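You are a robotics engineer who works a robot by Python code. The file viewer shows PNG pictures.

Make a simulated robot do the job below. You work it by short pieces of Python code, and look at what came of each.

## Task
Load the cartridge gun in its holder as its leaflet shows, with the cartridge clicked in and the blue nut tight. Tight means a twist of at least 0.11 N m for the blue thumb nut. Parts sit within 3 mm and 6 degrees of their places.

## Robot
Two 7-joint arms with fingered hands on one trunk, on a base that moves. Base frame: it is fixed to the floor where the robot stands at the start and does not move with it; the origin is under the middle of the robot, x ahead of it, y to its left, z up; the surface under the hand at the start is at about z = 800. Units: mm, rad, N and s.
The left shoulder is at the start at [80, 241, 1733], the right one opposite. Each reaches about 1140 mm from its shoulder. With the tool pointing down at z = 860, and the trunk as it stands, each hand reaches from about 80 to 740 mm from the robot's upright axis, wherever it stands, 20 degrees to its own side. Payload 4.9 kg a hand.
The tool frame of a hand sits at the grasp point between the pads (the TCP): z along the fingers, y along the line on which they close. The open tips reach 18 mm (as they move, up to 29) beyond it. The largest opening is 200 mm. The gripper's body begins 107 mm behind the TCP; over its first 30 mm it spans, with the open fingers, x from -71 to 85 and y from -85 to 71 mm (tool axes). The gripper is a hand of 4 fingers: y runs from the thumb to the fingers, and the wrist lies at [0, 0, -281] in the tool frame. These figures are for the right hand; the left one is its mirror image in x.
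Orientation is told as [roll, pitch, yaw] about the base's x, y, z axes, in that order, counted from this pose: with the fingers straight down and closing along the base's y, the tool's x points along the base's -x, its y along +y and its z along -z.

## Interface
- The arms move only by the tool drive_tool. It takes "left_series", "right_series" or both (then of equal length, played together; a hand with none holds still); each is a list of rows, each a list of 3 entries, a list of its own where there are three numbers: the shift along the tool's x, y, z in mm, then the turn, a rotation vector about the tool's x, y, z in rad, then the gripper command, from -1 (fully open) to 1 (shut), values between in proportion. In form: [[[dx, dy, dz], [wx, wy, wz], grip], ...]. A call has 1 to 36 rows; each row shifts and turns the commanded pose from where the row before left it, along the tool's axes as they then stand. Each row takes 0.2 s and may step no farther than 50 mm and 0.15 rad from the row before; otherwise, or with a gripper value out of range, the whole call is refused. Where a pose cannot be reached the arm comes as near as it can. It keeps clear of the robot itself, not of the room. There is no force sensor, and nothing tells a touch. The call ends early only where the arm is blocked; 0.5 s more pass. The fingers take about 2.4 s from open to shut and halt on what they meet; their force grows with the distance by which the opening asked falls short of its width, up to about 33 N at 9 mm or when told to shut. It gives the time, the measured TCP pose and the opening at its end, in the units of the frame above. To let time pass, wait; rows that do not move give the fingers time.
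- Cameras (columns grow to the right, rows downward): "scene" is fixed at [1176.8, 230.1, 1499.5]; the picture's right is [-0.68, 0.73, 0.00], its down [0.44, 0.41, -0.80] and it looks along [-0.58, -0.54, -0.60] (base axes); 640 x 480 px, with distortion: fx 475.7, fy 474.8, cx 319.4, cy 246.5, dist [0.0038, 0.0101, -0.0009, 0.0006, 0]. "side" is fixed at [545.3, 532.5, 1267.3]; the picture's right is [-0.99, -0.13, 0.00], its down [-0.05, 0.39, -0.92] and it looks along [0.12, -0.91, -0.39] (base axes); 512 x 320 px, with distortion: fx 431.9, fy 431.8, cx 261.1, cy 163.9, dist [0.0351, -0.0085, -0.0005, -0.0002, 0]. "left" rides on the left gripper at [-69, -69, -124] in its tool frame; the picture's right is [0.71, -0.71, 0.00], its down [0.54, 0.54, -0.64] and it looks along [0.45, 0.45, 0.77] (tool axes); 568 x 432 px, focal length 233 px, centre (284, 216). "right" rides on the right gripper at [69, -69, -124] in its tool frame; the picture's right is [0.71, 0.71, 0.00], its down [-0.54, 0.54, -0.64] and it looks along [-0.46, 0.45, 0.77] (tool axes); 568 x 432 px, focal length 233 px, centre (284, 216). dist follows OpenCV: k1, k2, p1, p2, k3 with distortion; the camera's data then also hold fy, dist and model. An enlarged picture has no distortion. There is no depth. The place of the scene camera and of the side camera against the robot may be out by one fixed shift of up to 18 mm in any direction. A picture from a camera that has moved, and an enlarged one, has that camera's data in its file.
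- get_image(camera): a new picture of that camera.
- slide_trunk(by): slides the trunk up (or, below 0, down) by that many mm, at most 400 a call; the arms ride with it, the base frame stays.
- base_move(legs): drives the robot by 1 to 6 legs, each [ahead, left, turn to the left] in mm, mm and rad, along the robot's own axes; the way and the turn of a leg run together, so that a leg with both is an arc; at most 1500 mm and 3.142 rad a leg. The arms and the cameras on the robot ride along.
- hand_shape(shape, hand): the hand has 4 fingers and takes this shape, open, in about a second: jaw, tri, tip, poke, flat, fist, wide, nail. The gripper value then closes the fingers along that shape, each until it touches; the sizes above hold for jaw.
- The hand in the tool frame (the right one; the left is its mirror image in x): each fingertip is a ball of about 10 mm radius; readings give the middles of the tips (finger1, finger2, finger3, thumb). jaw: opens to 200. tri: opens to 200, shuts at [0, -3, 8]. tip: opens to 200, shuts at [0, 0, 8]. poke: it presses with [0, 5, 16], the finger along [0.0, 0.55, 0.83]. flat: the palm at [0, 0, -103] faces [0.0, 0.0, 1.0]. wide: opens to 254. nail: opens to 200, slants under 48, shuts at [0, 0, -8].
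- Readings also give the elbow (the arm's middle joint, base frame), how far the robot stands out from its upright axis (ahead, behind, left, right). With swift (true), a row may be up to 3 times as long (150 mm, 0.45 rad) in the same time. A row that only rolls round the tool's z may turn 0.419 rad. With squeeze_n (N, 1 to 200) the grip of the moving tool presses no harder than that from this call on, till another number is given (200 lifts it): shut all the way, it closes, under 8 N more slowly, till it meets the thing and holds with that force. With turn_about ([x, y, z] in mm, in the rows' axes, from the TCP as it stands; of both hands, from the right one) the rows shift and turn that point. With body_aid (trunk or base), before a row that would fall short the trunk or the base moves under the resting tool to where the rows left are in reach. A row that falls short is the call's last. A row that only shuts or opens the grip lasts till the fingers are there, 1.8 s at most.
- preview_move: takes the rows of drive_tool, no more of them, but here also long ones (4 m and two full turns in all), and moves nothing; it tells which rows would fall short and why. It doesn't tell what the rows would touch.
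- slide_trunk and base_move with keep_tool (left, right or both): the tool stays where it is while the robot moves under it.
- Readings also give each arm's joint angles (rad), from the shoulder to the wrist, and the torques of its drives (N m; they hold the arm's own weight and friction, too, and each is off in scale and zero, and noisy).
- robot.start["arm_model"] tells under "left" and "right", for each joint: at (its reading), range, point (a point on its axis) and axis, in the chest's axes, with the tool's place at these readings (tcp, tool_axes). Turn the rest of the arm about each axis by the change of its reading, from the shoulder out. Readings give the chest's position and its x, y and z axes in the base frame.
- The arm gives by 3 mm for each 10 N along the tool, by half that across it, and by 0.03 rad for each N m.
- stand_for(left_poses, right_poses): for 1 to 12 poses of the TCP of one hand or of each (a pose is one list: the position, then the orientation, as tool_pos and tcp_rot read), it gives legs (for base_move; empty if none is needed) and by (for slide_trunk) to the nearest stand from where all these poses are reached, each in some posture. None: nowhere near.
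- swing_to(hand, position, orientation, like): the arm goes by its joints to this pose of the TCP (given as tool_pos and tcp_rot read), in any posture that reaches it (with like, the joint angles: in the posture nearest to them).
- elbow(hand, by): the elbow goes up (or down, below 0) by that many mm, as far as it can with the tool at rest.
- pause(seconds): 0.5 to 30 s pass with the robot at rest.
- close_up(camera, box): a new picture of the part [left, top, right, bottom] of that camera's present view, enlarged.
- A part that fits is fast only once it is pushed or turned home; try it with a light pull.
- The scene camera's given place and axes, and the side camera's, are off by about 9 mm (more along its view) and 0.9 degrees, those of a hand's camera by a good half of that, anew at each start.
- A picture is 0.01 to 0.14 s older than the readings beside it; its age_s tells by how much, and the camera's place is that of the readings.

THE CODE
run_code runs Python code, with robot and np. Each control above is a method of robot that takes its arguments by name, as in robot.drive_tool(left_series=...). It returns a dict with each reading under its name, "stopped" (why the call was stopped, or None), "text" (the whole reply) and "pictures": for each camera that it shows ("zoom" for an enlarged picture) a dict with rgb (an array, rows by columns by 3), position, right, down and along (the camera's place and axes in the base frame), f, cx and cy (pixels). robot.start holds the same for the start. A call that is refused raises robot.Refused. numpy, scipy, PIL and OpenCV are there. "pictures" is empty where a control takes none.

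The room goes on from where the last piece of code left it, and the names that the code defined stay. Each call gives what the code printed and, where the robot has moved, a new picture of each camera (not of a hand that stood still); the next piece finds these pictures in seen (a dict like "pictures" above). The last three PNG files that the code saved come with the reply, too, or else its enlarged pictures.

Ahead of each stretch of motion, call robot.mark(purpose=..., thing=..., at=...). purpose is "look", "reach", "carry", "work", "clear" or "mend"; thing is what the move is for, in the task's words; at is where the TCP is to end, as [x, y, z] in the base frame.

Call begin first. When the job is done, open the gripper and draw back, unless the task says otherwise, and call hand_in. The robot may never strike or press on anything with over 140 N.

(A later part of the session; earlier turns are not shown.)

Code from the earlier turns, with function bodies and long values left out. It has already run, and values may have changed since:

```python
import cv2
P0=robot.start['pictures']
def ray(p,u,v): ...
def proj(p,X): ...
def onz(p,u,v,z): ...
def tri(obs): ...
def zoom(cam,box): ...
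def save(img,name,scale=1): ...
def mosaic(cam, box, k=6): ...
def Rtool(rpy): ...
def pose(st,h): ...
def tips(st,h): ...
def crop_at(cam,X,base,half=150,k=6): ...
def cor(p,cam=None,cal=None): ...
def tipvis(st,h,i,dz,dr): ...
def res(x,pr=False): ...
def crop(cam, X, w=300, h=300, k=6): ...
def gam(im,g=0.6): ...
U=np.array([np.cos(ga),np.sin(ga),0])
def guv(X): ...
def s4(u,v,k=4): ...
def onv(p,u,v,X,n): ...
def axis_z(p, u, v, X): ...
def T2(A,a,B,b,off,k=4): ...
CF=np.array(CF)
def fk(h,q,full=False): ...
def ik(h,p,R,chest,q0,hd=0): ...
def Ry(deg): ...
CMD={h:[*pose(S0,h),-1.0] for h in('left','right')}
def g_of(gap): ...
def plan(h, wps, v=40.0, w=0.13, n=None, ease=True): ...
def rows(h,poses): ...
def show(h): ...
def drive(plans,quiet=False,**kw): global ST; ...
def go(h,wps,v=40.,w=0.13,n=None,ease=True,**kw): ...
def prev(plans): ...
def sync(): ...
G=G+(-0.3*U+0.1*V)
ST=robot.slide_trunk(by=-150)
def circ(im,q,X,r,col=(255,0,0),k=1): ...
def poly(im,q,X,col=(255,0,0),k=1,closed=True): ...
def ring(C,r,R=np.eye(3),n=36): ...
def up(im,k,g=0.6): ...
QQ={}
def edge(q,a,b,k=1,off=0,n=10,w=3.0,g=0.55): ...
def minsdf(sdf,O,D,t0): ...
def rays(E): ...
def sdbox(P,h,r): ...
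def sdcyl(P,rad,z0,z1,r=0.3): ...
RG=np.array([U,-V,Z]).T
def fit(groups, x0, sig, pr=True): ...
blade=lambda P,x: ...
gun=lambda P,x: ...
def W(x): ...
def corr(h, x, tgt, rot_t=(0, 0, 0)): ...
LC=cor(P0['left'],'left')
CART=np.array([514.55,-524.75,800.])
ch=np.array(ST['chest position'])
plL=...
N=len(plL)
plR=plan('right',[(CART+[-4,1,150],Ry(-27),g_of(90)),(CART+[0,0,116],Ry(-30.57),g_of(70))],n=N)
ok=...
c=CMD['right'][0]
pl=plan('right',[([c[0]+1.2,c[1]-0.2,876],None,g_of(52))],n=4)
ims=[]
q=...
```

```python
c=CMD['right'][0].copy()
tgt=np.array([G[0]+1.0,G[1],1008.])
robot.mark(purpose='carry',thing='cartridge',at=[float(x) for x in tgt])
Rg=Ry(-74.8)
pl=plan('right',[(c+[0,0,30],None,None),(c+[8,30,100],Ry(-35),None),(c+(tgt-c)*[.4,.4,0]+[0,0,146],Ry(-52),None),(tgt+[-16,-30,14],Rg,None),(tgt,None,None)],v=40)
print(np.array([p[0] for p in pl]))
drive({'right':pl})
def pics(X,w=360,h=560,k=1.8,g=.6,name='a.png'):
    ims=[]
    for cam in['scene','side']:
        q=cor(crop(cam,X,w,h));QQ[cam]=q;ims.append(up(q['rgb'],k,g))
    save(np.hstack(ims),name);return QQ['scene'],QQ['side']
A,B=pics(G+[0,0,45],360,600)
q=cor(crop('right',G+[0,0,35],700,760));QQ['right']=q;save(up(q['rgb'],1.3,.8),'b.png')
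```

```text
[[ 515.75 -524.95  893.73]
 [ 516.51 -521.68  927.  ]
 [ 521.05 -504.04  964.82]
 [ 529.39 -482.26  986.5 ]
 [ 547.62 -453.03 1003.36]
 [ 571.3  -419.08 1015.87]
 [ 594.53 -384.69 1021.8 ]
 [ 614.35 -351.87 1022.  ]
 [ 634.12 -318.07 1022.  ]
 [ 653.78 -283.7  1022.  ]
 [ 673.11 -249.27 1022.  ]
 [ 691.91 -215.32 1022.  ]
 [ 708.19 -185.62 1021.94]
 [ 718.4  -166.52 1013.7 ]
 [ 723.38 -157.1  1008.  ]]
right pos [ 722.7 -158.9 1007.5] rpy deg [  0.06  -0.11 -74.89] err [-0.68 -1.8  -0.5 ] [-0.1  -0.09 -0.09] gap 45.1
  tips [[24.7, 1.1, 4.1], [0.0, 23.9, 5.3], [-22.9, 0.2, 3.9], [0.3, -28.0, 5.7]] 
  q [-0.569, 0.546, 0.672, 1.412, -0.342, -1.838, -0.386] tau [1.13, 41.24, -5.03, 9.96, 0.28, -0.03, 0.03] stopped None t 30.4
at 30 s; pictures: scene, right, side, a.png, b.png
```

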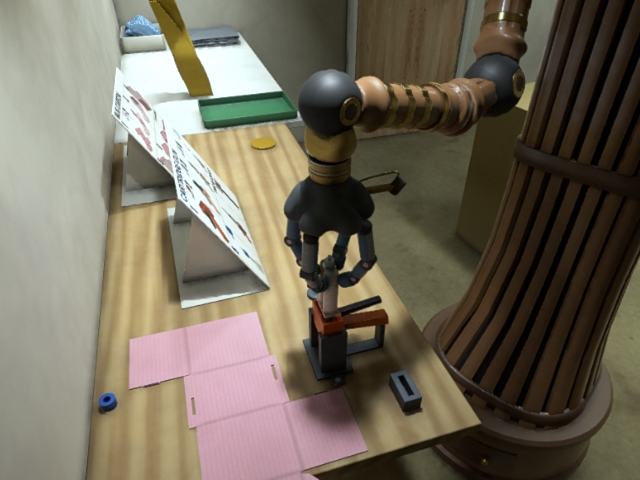

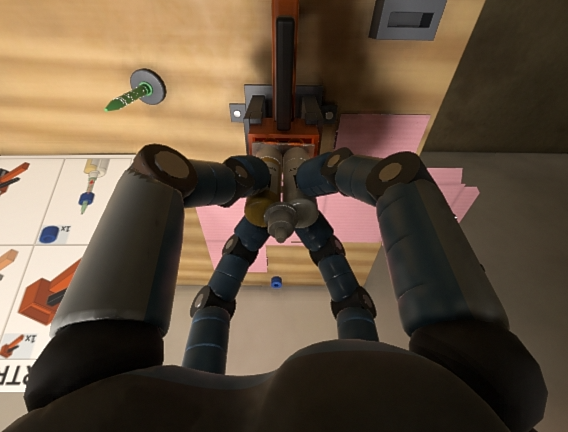

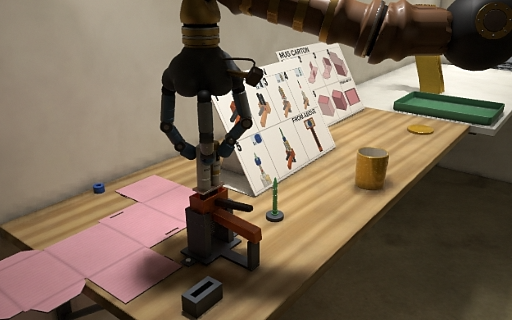

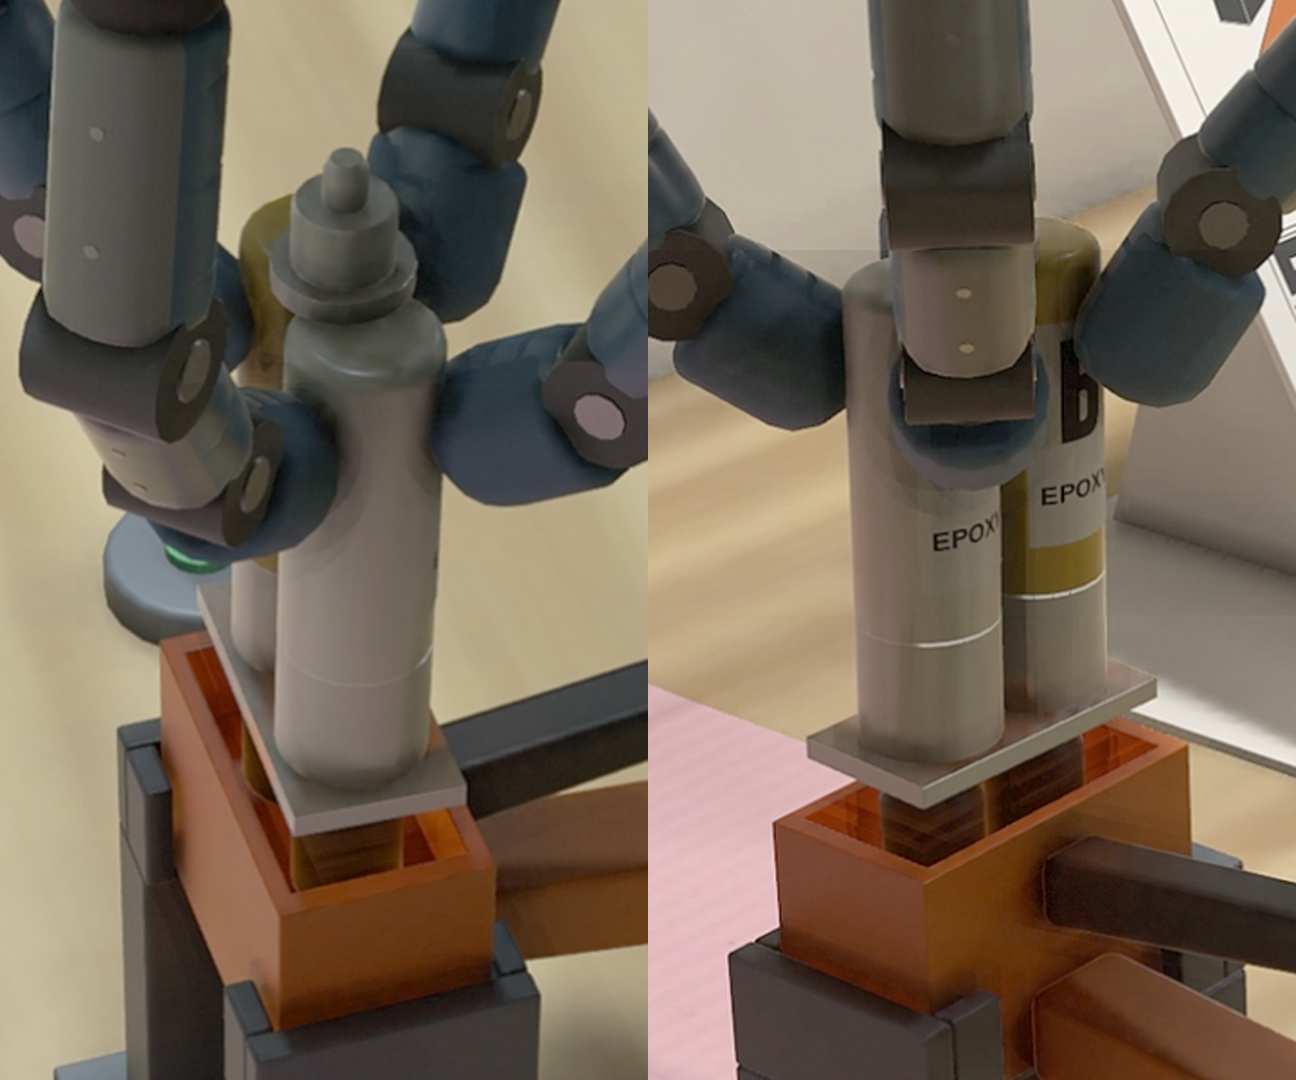

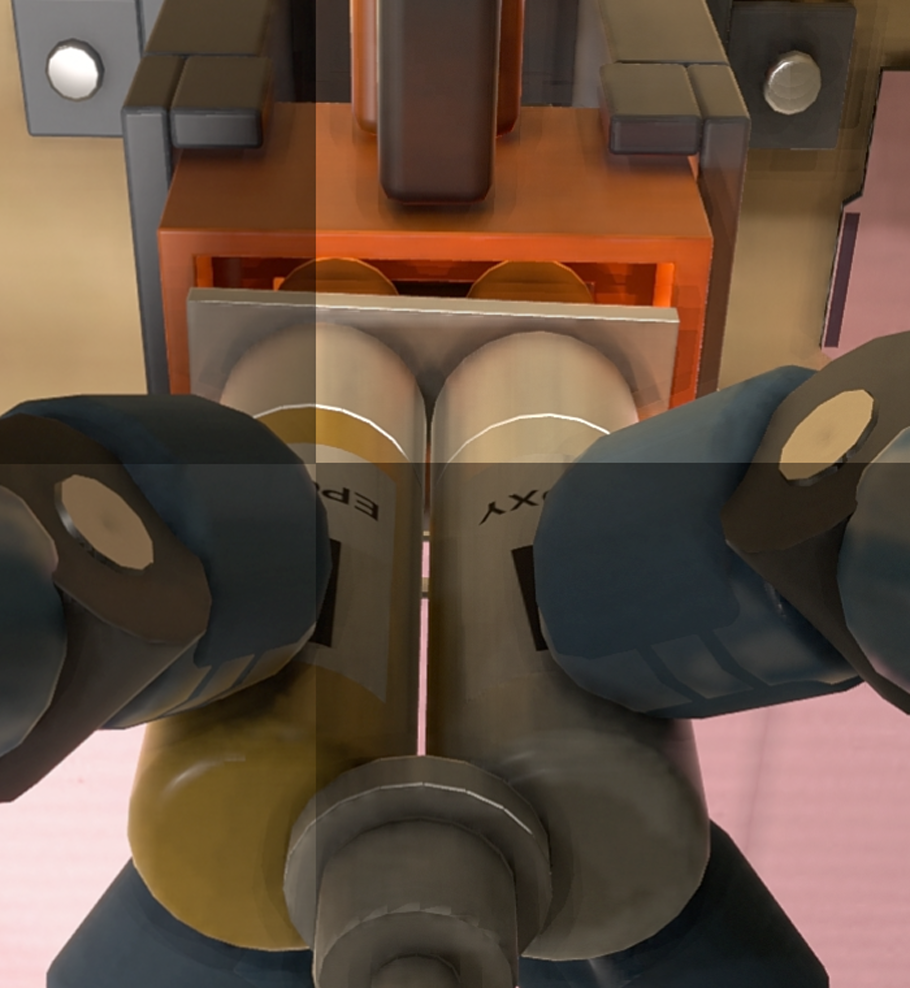

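```python
fl=lambda P,x: sdbox(P-[0,0,2],[x[6]/2,x[7]/2,2],0.1)
bw=lambda P,x: sdcyl(P-[12.5,0,0],x[8],4,87,3)
by=lambda P,x: sdcyl(P+[12.5,0,0],x[8],4,87,3)
sp=lambda P,x: sdcyl(P,3.35,100,109.6,1.5)
nk=lambda P,x: sdcyl(P,7.9,91,102,0.3)
Ef=edge(A,(204,622),(288,820),1.8)+edge(A,(305,833),(455,805),1.8)+edge(A,(205,584),(226,580),1.8,n=3)
Ef+=edge(B,(815,759),(910,803),1.8,648)+edge(B,(935,803),(1148,701),1.8,648)+edge(B,(815,735),(850,717),1.8,648,n=4)+edge(B,(1115,662),(1150,675),1.8,648,n=4)+edge(B,(807,743),(807,750),1.8,648,n=2)+edge(B,(1157,683),(1157,692),1.8,648,n=2)
Ew=edge(A,(441,490),(432,690),1.8)+edge(B,(847,440),(858,700),1.8,648)
Ey=edge(B,(1104,400),(1107,650),1.8,648)+edge(B,(1099,245),(1100,270),1.8,648,n=3)+edge(A,(231,575),(231,620),1.8,n=4)
En=edge(A,(292,210),(291,228),1.8,n=3)+edge(A,(399,210),(398,228),1.8,n=3)
Es=edge(A,(324,165),(323,172),1.8,n=2)+edge(A,(366,172),(366,180),1.8,n=2)+edge(A,(340,148),(348,148),1.8,n=2)
xc=fit([(fl,Ef),(bw,Ew),(by,Ey),(nk,En),(sp,Es)],[0,0,932,0,0,0,56,28,12],[9,9,9,5,5,5,1,1,1])
E2=edge(A,(170,638),(200,631),1.8,n=4)+edge(A,(475,830),(490,860),1.8,n=5)+edge(A,(160,655),(161,710),1.8,n=5)+edge(A,(495,875),(495,915),1.8,n=5)
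E2+=edge(B,(785,816),(845,787),1.8,648,n=5)+edge(B,(1125,720),(1180,739),1.8,648,n=5)+edge(B,(774,830),(778,925),1.8,648,n=5)+edge(B,(1189,750),(1192,838),1.8,648,n=5)
xg=fit([(gun,E2)],[0,0,920.4,0,0,0,65.5,35.6],[9,9,.3,.1,.1,5,.3,.3])
for nm,a,b in [('C',(496,867),(925,881)),('D',(281,912),(773,821))]:
    X,e=T2(A,a,B,b,648,1.8);print(nm,guv(X),e)
for nm,a,b in [('fC',(467,783),(922,785)),('fD',(294,816),(807,738)),('fCb',(466,803),(923,808)),('fDb',(294,836),(807,756))]:
    X,e=T2(A,a,B,b,648,1.8);print(nm,guv(X),e)
# hand camera: flange's edge against the rim's edge
Q=QQ['right']
a=[guv(onz(Q,*s4(*t,1.3),xc[2]+4)) for t in[(187,301),(679,323)]];b=[guv(onz(Q,*s4(*t,1.3),920.4)) for t in[(159,230),(712,237),(195,254),(674,262)]]
print(np.array(a),np.array(b))
```

```text
fit [ -0.27   0.59 930.78  -1.5   -0.05  -1.07  56.21  28.04  12.17] rms mm 0.20400000000000001 sd [0.06 0.05 0.05 0.06 0.08 0.12 0.12 0.12 0.03]
fit [  0.07  -0.12 920.45  -0.04   0.02   0.69  66.07  35.48] rms mm 0.087 sd [0.07 0.04 0.07 0.11 0.1  0.12 0.19 0.14]
C [ 32.69 -18.03 920.24] [0.15 0.15]
D [ 32.77  17.43 920.56] [0.26 0.26]
fC [ 28.46 -14.38 935.32] [0.11 0.11]
fD [ 27.4   13.6  935.21] [0.26 0.26]
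fCb [ 28.46 -14.3  931.04] [0.08 0.08]
fDb [ 27.78  13.74 931.68] [0.03 0.03]
[[-30.55 -12.41 934.78]
 [ 25.62 -11.01 934.78]] [[-35.11 -14.82 920.4 ]
 [ 30.61 -15.43 920.4 ]
 [-31.03 -12.   920.4 ]
 [ 26.41 -12.28 920.4 ]]
at 30 s; pictures: none, as the robot has not moved
```

```python
p,R=corr('right',xc,[0.05,-0.1,923.3],(0,0,0.65))
c=CMD['right'][0]
drive({'right':[(np.r_[p[:2],c[2]-2],R,1.0),(np.r_[p[:2],c[2]-5],R,1.0),(p,R,1.0)]})
A,B=pics(G+[0,0,35],360,600)
q=cor(crop('right',G+[0,0,25],700,560));QQ['right']=q;save(up(q['rgb'],1.8,.8),'b.png')
```

```text
right pos [ 726.7 -159.3 1001.3] rpy deg [ -1.15   0.74 -73.28] err [ 0.77 -1.24  0.84] [-0.32 -0.02 -0.19] gap 45.1
  tips [[24.7, 1.1, 4.1], [0.0, 23.9, 5.3], [-23.2, 0.3, 3.5], [0.3, -28.0, 5.7]] 
  q [-0.545, 0.564, 0.665, 1.365, -0.34, -1.833, -0.419] tau [0.68, 41.43, -4.98, 10.11, 0.27, 0.0, 0.06] stopped None t 31.4
at 31 s; pictures: scene, right, side, a.png, b.png
```

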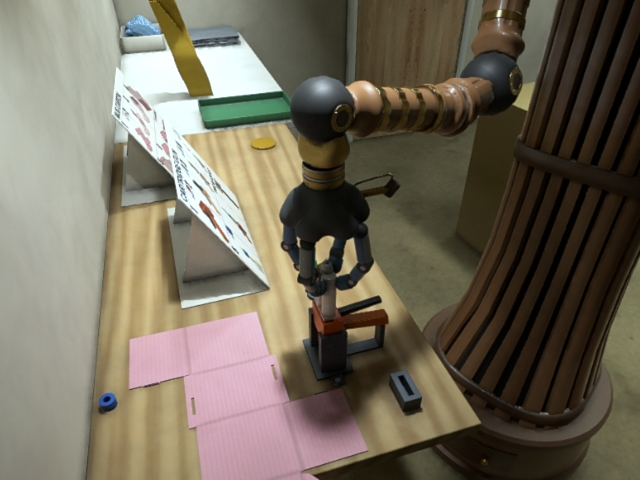

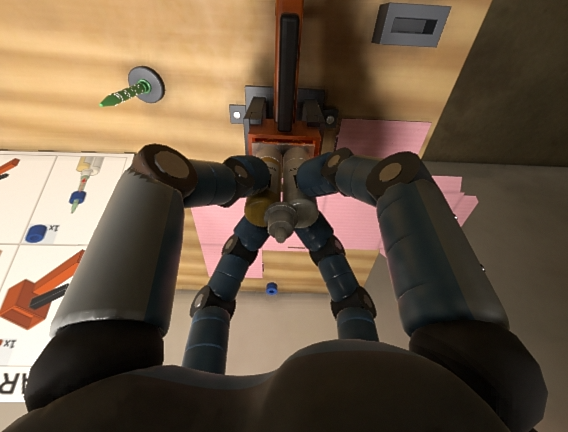

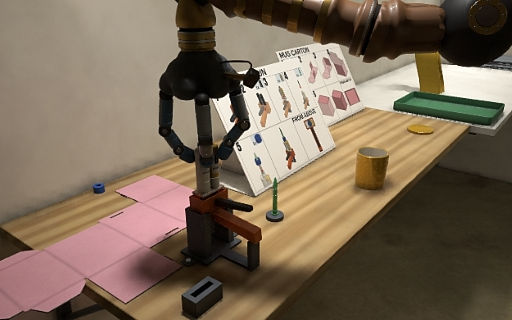

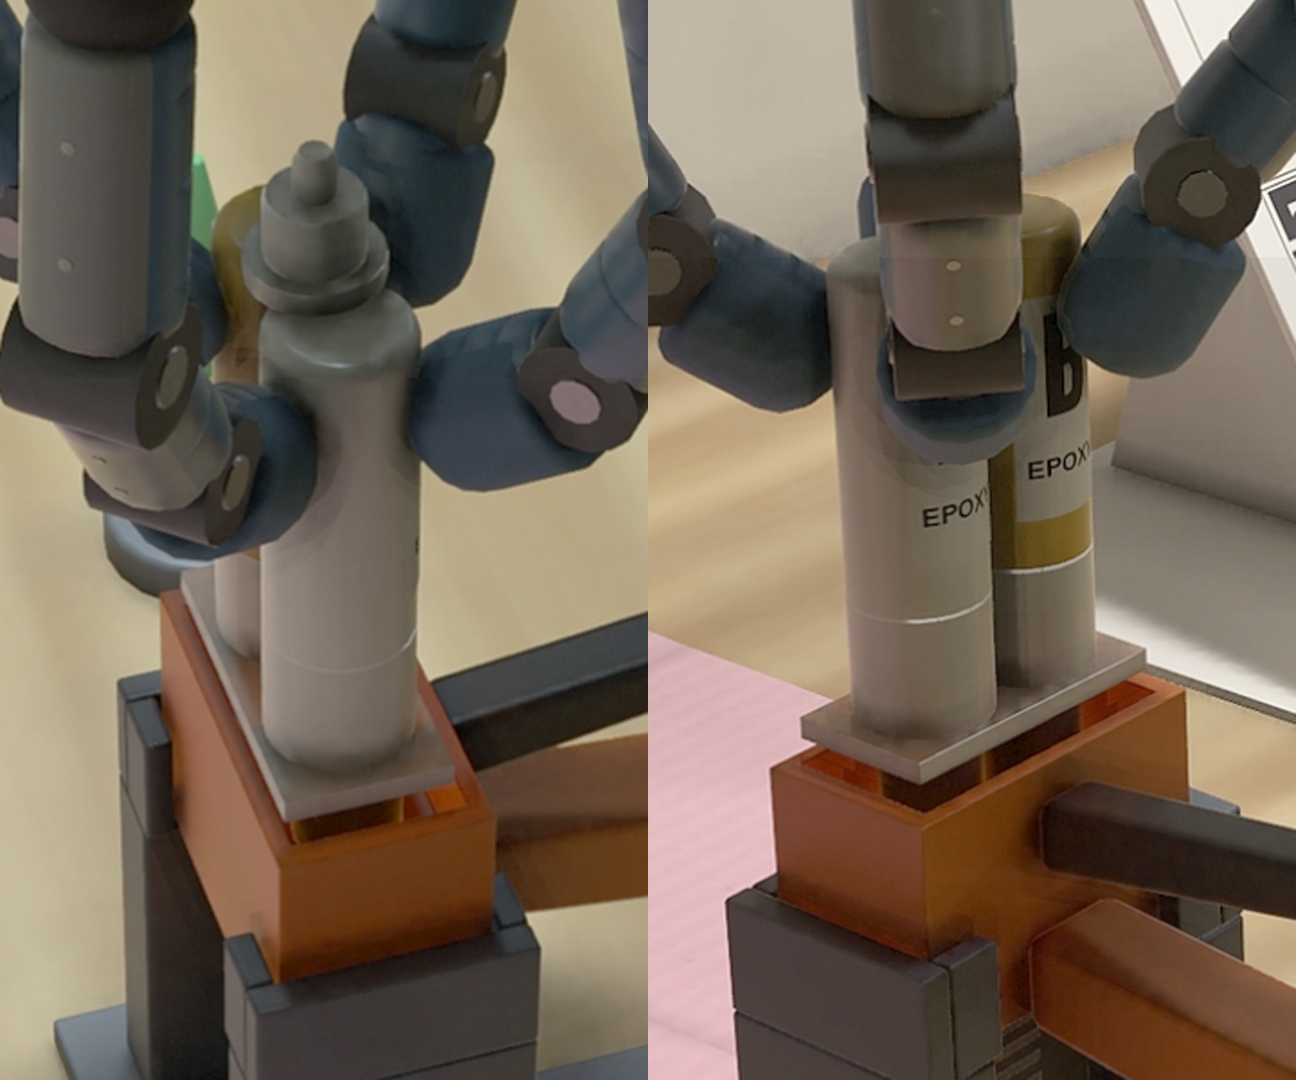

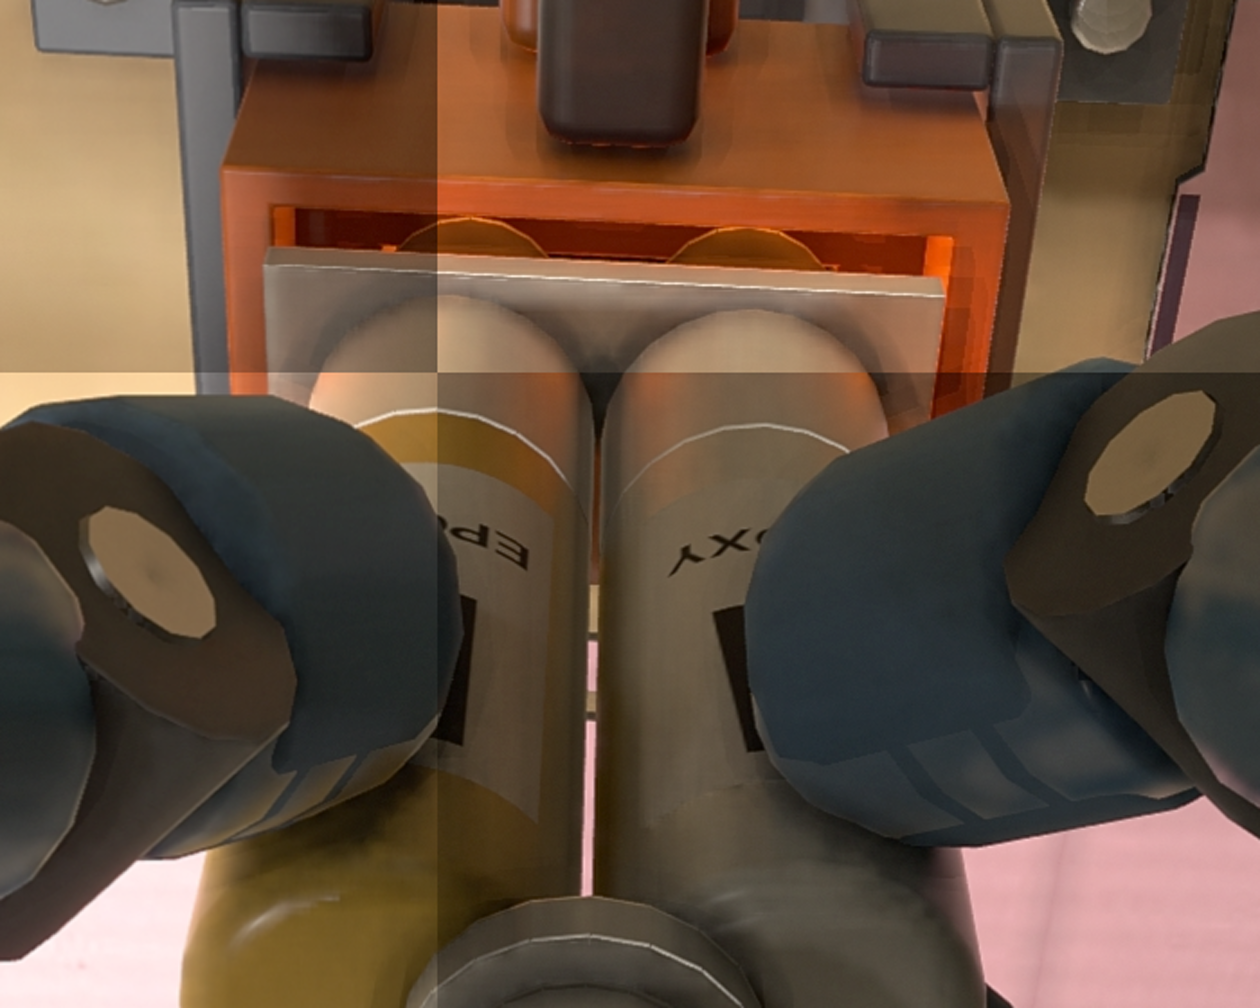

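```python
Ef=edge(A,(190,612),(280,806),1.8)+edge(A,(297,820),(445,783),1.8)+edge(A,(188,572),(210,567),1.8,n=3)
Ef+=edge(B,(810,741),(908,778),1.8,648)+edge(B,(932,777),(1137,672),1.8,648)+edge(B,(810,712),(845,694),1.8,648,n=4)+edge(B,(1102,633),(1138,645),1.8,648,n=4)+edge(B,(802,722),(802,731),1.8,648,n=2)+edge(B,(1146,653),(1146,662),1.8,648,n=2)
Ew=edge(A,(419,480),(417,650),1.8)+edge(B,(833,420),(851,680),1.8,648)
Ey=edge(B,(1087,380),(1095,625),1.8,648)+edge(B,(1079,220),(1080,245),1.8,648,n=3)+edge(A,(214,570),(216,620),1.8,n=4)
En=edge(A,(260,205),(260,222),1.8,n=3)+edge(A,(368,205),(368,222),1.8,n=3)
Es=edge(A,(292,160),(292,167),1.8,n=2)+edge(A,(336,165),(336,173),1.8,n=2)+edge(A,(310,141),(318,141),1.8,n=2)
xc=fit([(fl,Ef),(bw,Ew),(by,Ey),(nk,En),(sp,Es)],[0,0,924,0,0,0,56.2,28,12.15],[9,9,9,5,5,5,.2,.2,.2])
for nm,a,b in [('C',(496,816),(923,827)),('D',(280,861),(770,768))]:
    X,e=T2(A,a,B,b,648,1.8);print(nm,guv(X),e)
for nm,a,b in [('fC',(454,762),(920,763)),('fD',(286,802),(802,717)),('fCb',(454,780),(920,783)),('fDb',(287,822),(803,737))]:
    X,e=T2(A,a,B,b,648,1.8);print(nm,guv(X),e)
Q=QQ['right']
a=[guv(onz(Q,*s4(*t,1.8),xc[2]+4)) for t in[(263,264),(944,296)]];b=[guv(onz(Q,*s4(*t,1.8),920.4)) for t in[(220,166),(1010,202),(272,203),(954,236)]]
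print(np.array(a),np.array(b))
```

```text
fit [ -0.61  -1.54 924.25  -0.03  -0.02   0.57  56.18  27.97  12.1 ] rms mm 0.24749999999999997 sd [0.08 0.05 0.05 0.05 0.09 0.14 0.13 0.11 0.04]
C [ 32.41 -18.12 920.35] [0.11 0.11]
D [ 32.48  17.5  920.54] [0.64 0.64]
fC [ 27.08 -12.82 928.49] [0.27 0.27]
fD [ 27.32  14.92 928.43] [0.13 0.13]
fCb [ 27.33 -12.8  924.84] [0.24 0.24]
fDb [ 27.61  14.87 924.6 ] [0.07 0.07]
[[-30.76 -11.33 928.25]
 [ 25.55 -11.55 928.25]] [[-34.97 -16.36 920.4 ]
 [ 31.25 -16.8  920.4 ]
 [-30.75 -13.46 920.4 ]
 [ 26.95 -13.65 920.4 ]]
at 31 s; pictures: none, as the robot has not moved
```

```python
p,R,_=CMD['right']
d=RG@np.array([0.65,1.5,-2.6])
drive({'right':[(p+d*[1,1,.4],R,1.0),(p+d,R,1.0)]})
A,B=pics(G+[0,0,5],300,260,k=2.3)
q=cor(crop('right',G+[0,0,12],560,300));QQ['right']=q;save(up(q['rgb'],2.4,.8),'b.png')
```

```text
right pos [ 725.7 -157.3  997.7] rpy deg [ -1.15   0.74 -73.28] err [ 0.74 -0.56 -0.16] [-0.32 -0.02 -0.19] gap 45.1
  tips [[24.7, 1.1, 4.1], [0.0, 23.9, 5.3], [-23.2, 0.3, 3.5], [0.3, -28.0, 5.7]] 
  q [-0.56, 0.565, 0.688, 1.365, -0.351, -1.827, -0.424] tau [0.72, 41.76, -5.21, 9.7, -0.01, -0.11, 0.06] stopped None t 32.1
at 32 s; pictures: scene, side, a.png, b.png
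```

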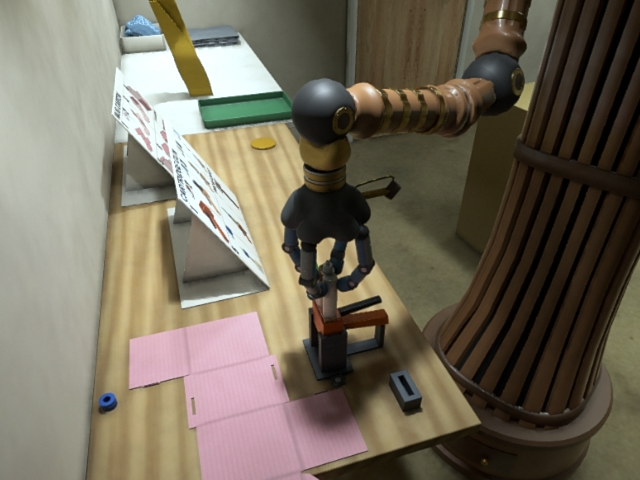

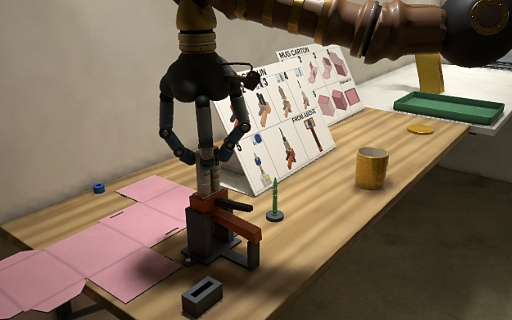

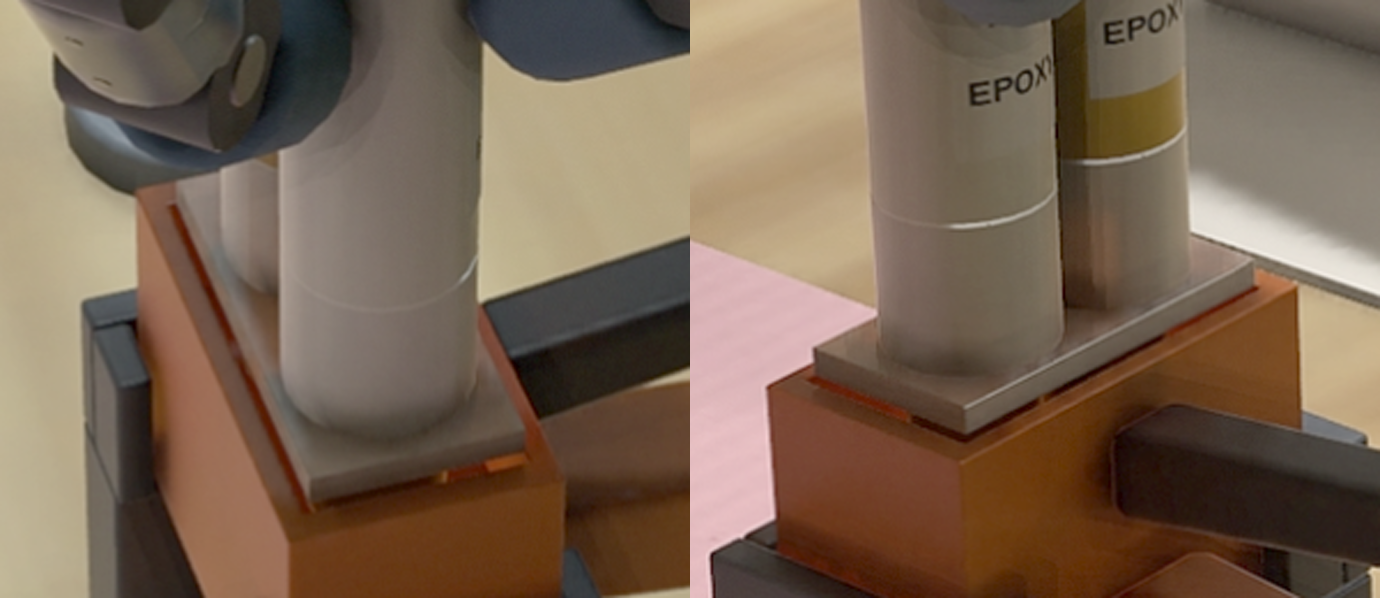

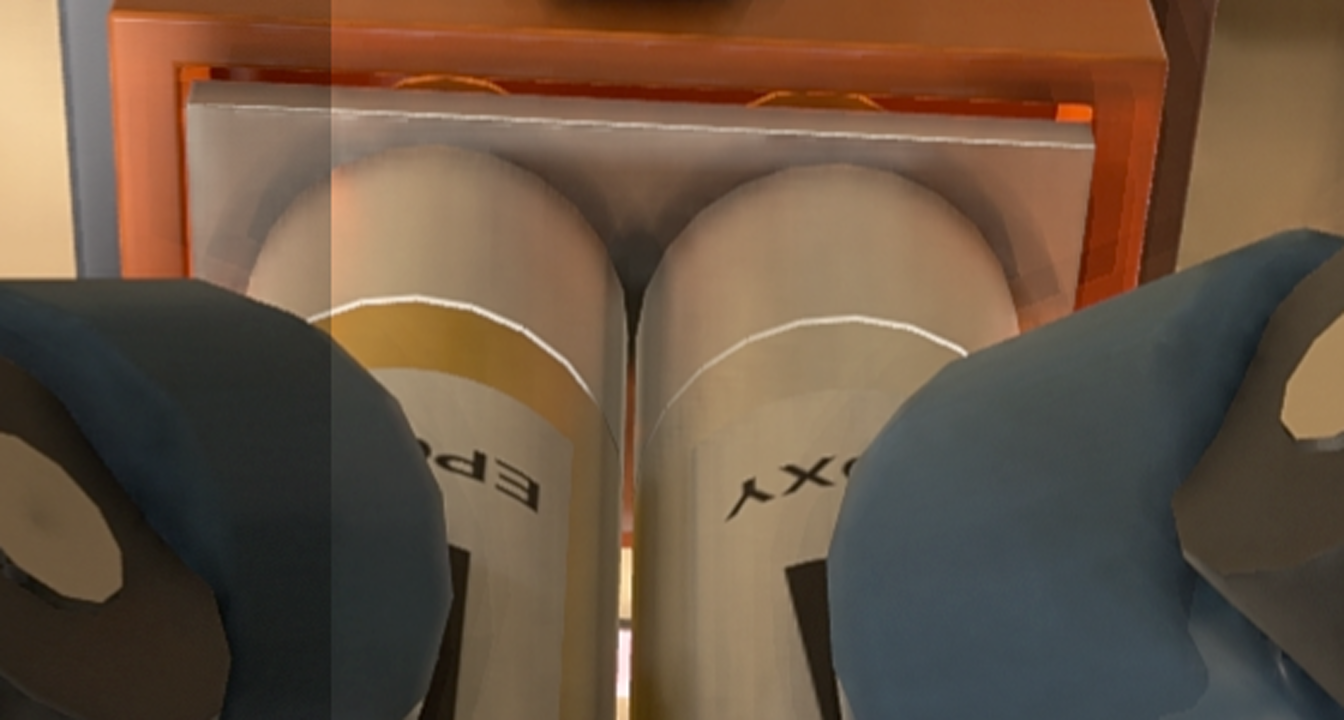

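```python
p,R,_=CMD['right'];p=p-0.15*U
robot.mark(purpose='work',thing='cartridge',at=[float(p[0]),float(p[1]),float(p[2]-17.5)])
drive({'right':[(p-[0,0,d],R,1.0) for d in(1.5,3.5,6.5,10,13,15.5,17.5)]})
A,B=pics(G+[0,0,30],360,560)
q=cor(crop('right',G+[0,0,12],660,560));QQ['right']=q;save(up(q['rgb'],1.8,.8),'b.png')
```

```text
right pos [ 725.  -157.   985.5] rpy deg [ -1.09   0.74 -73.22] err [ 0.11 -0.13  5.14] [-0.3  -0.07 -0.13] gap 46.1
  tips [[24.7, 1.1, 4.1], [0.0, 23.9, 5.3], [-23.2, 0.3, 3.5], [-0.4, -26.9, 5.0]] 
  q [-0.557, 0.559, 0.686, 1.339, -0.346, -1.796, -0.417] tau [0.56, 32.29, -4.1, 6.32, 0.39, -0.21, 0.0] stopped None t 33.8
at 34 s; pictures: scene, right, side, a.png, b.png
```

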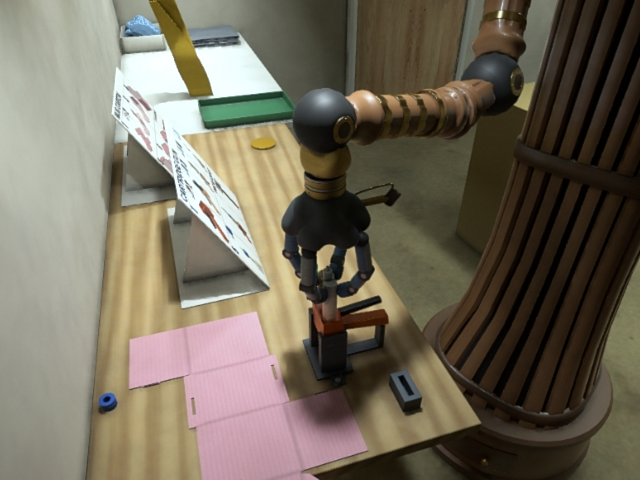

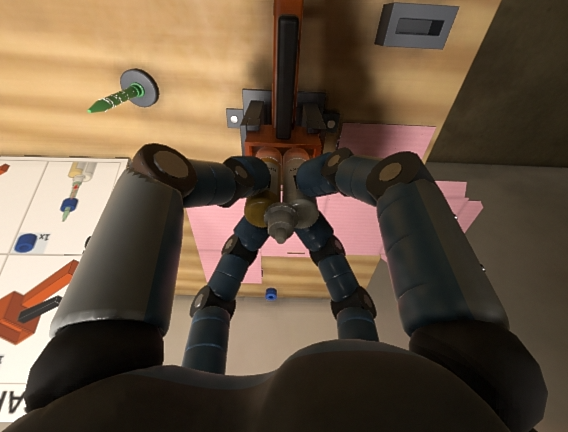

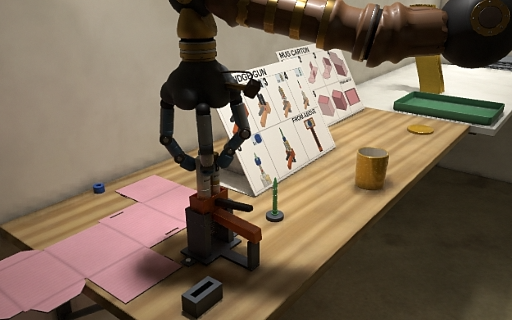

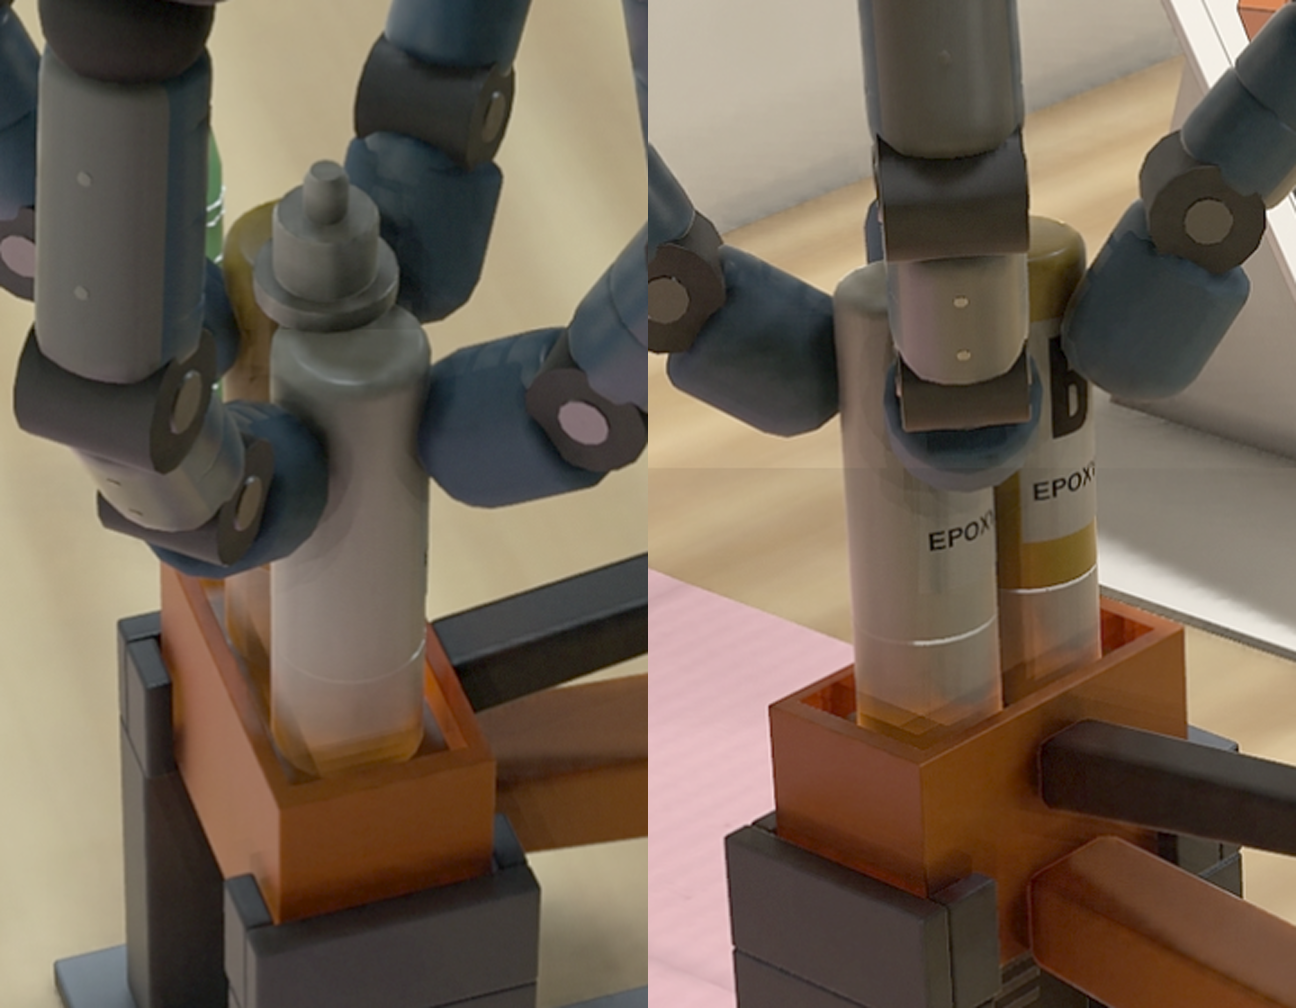

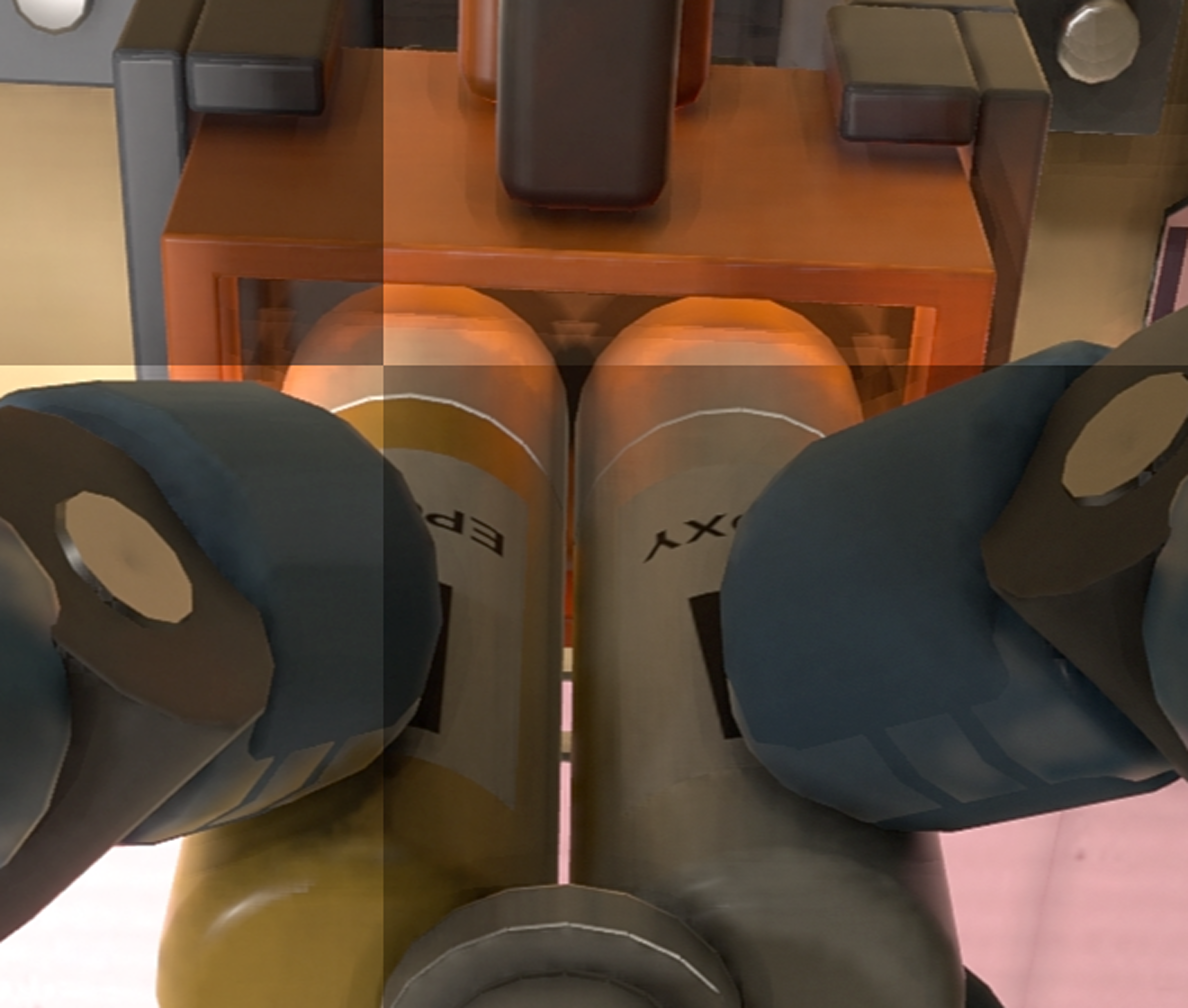

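```python
p,R,_=CMD['right']
for i in range(3):
    p=p-[0,0,3.0]
    drive({'right':[(p+[0,0,1.5],R,1.0),(p,R,1.0)]},quiet=True)
    print(ST['right_tool_pos'],round(p[2],1),'F',round((41.6-ST['right_joint torques'][1])/0.64,1),ST['right_finger_gap'],ST['right_fingertips'])
    if ST['right_tool_pos'][2]<981.8: break
A,B=pics(G+[0,0,30],360,560)
```

```text
[725.9, -156.8, 983.9] 977.4 F 17.2 46.1 [[25.4, 0.3, 4.4], [0.0, 23.9, 5.3], [-23.2, 0.3, 3.5], [-0.4, -26.9, 5.0]]
[726.4, -157.6, 980.9] 974.4 F 17.8 46.1 [[25.4, 0.3, 4.4], [0.0, 23.9, 5.3], [-23.2, 0.3, 3.5], [-0.4, -26.9, 5.0]]
at 35 s; pictures: scene, right, side, a.png
```

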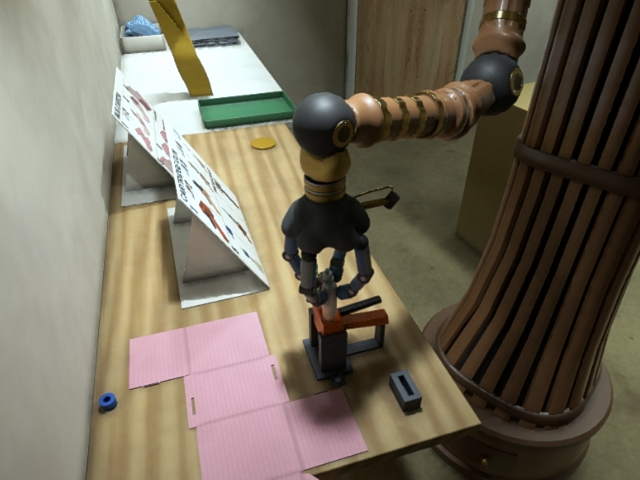

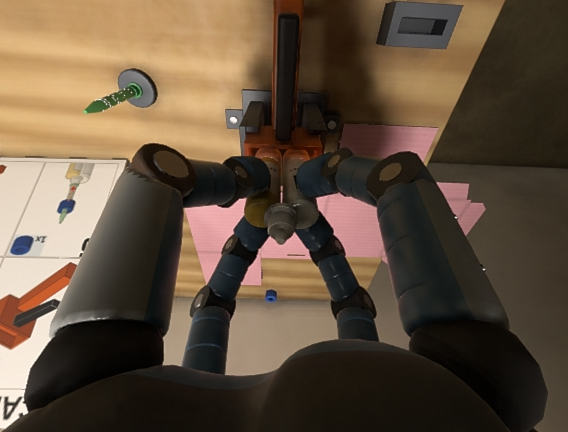

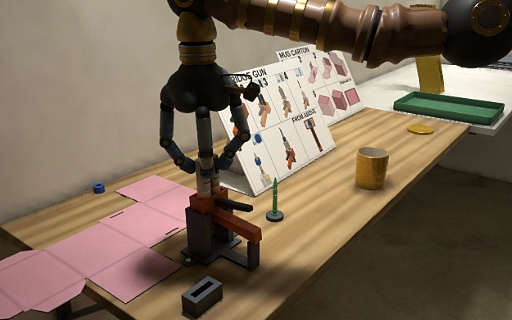

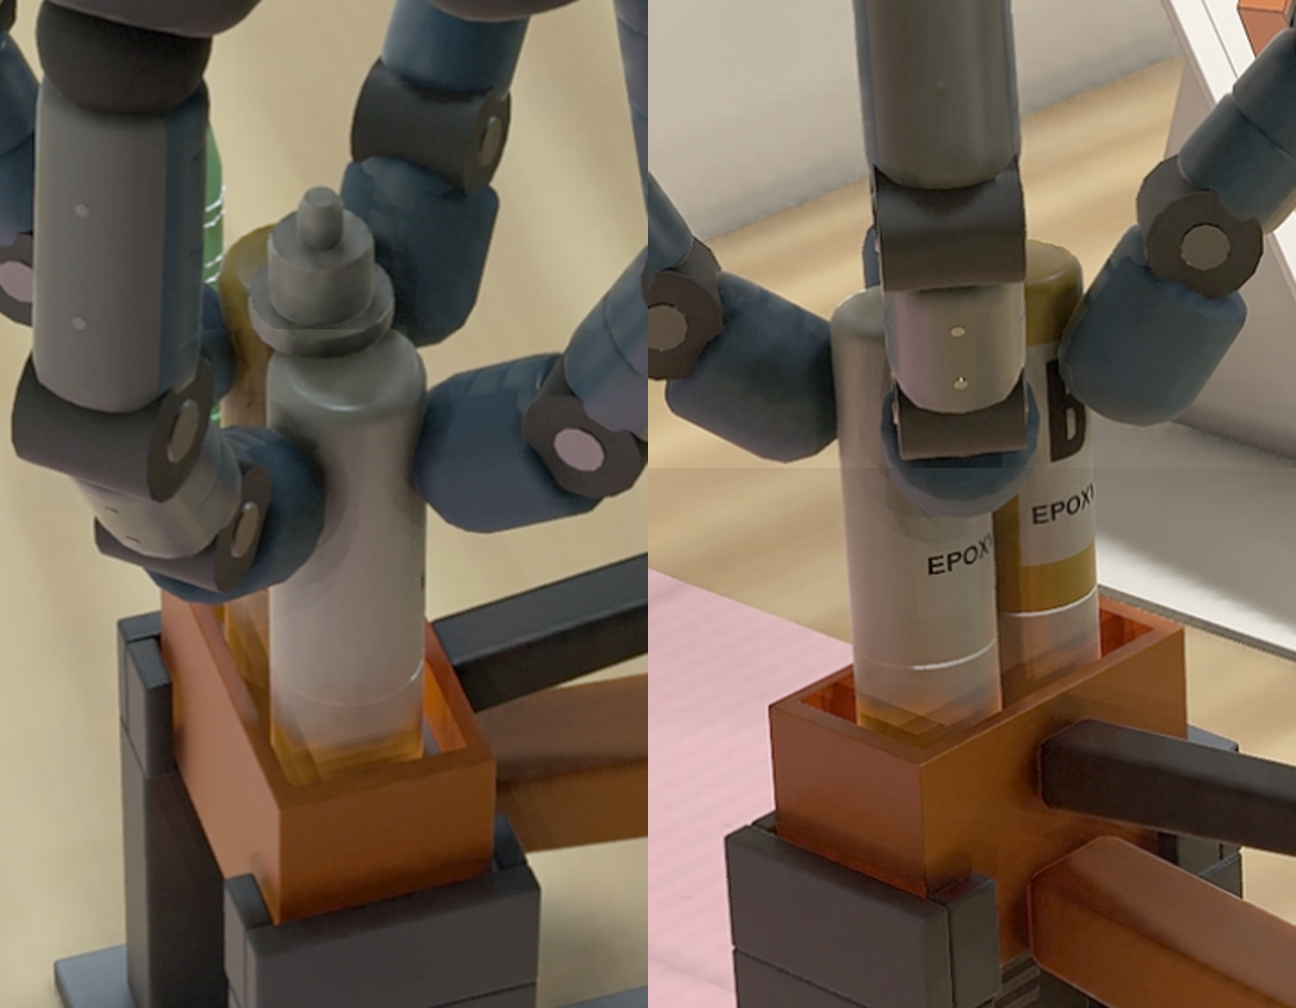

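```python
def rep(): print(ST['right_tool_pos'],CMD['right'][0],'F',round((41.6-ST['right_joint torques'][1])/0.64,1),ST['right_finger_gap'],ST['right_joint torques'])
def shift(q0,q1,box):
    l,t,r,b=box;a=q0['rgb'][t:b,l:r].astype(np.float32);m=24
    s=q1['rgb'][t-m:b+m,l-m:r+m].astype(np.float32)
    c=cv2.matchTemplate(s,a,cv2.TM_CCOEFF_NORMED);j,i=np.unravel_index(c.argmax(),c.shape)
    f=lambda y:(y[0]-y[2])/(2*(y[0]-2*y[1]+y[2]))
    try: return np.array([i-m+f(c[j,i-1:i+2]),j-m+f(c[j-1:j+2,i])]),round(float(c.max()),2)
    except Exception: return np.array([i-m,j-m]),float(c.max())
B0=B
p,R,_=CMD['right']
drive({'right':[(p-[0,0,1.7],R,1.0),(p-[0,0,3.3],R,1.0)]},quiet=True);rep()
B1=cor(crop('side',G+[0,0,30],360,560))
print('cart px',shift(B0,B1,(150,295,195,330)),'gun px',shift(B0,B1,(55,375,100,420)))
zh=ST['right_tool_pos'][2]
drive({'right':[(np.r_[p[:2],z],R,1.0) for z in(975,979,981.5,983)]},quiet=True);rep()
A,B=pics(G+[0,0,30],360,560)
print('cart px',shift(B1,B,(150,295,195,330)),'gun px',shift(B1,B,(55,375,100,420)))
```

```text
[726.4, -157.1, 980.4] [ 724.89 -156.87  971.06] F 21.1 46.8 [0.72, 28.1, -2.99, 4.0, 0.61, 1.0, 0.04]
cart px (array([0.4, 2.3]), 0.92) gun px (array([-0.26,  0.06]), 1.0)
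[724.4, -157.4, 982.5] [ 724.89 -156.87  983.  ] F 0.2 44.4 [2.39, 41.47, -5.08, 10.84, -0.91, -0.36, 0.0]
cart px (array([  8.23, -15.83]), 0.85) gun px (array([  3.06, -16.07]), 0.98)
at 37 s; pictures: scene, side, a.png
```

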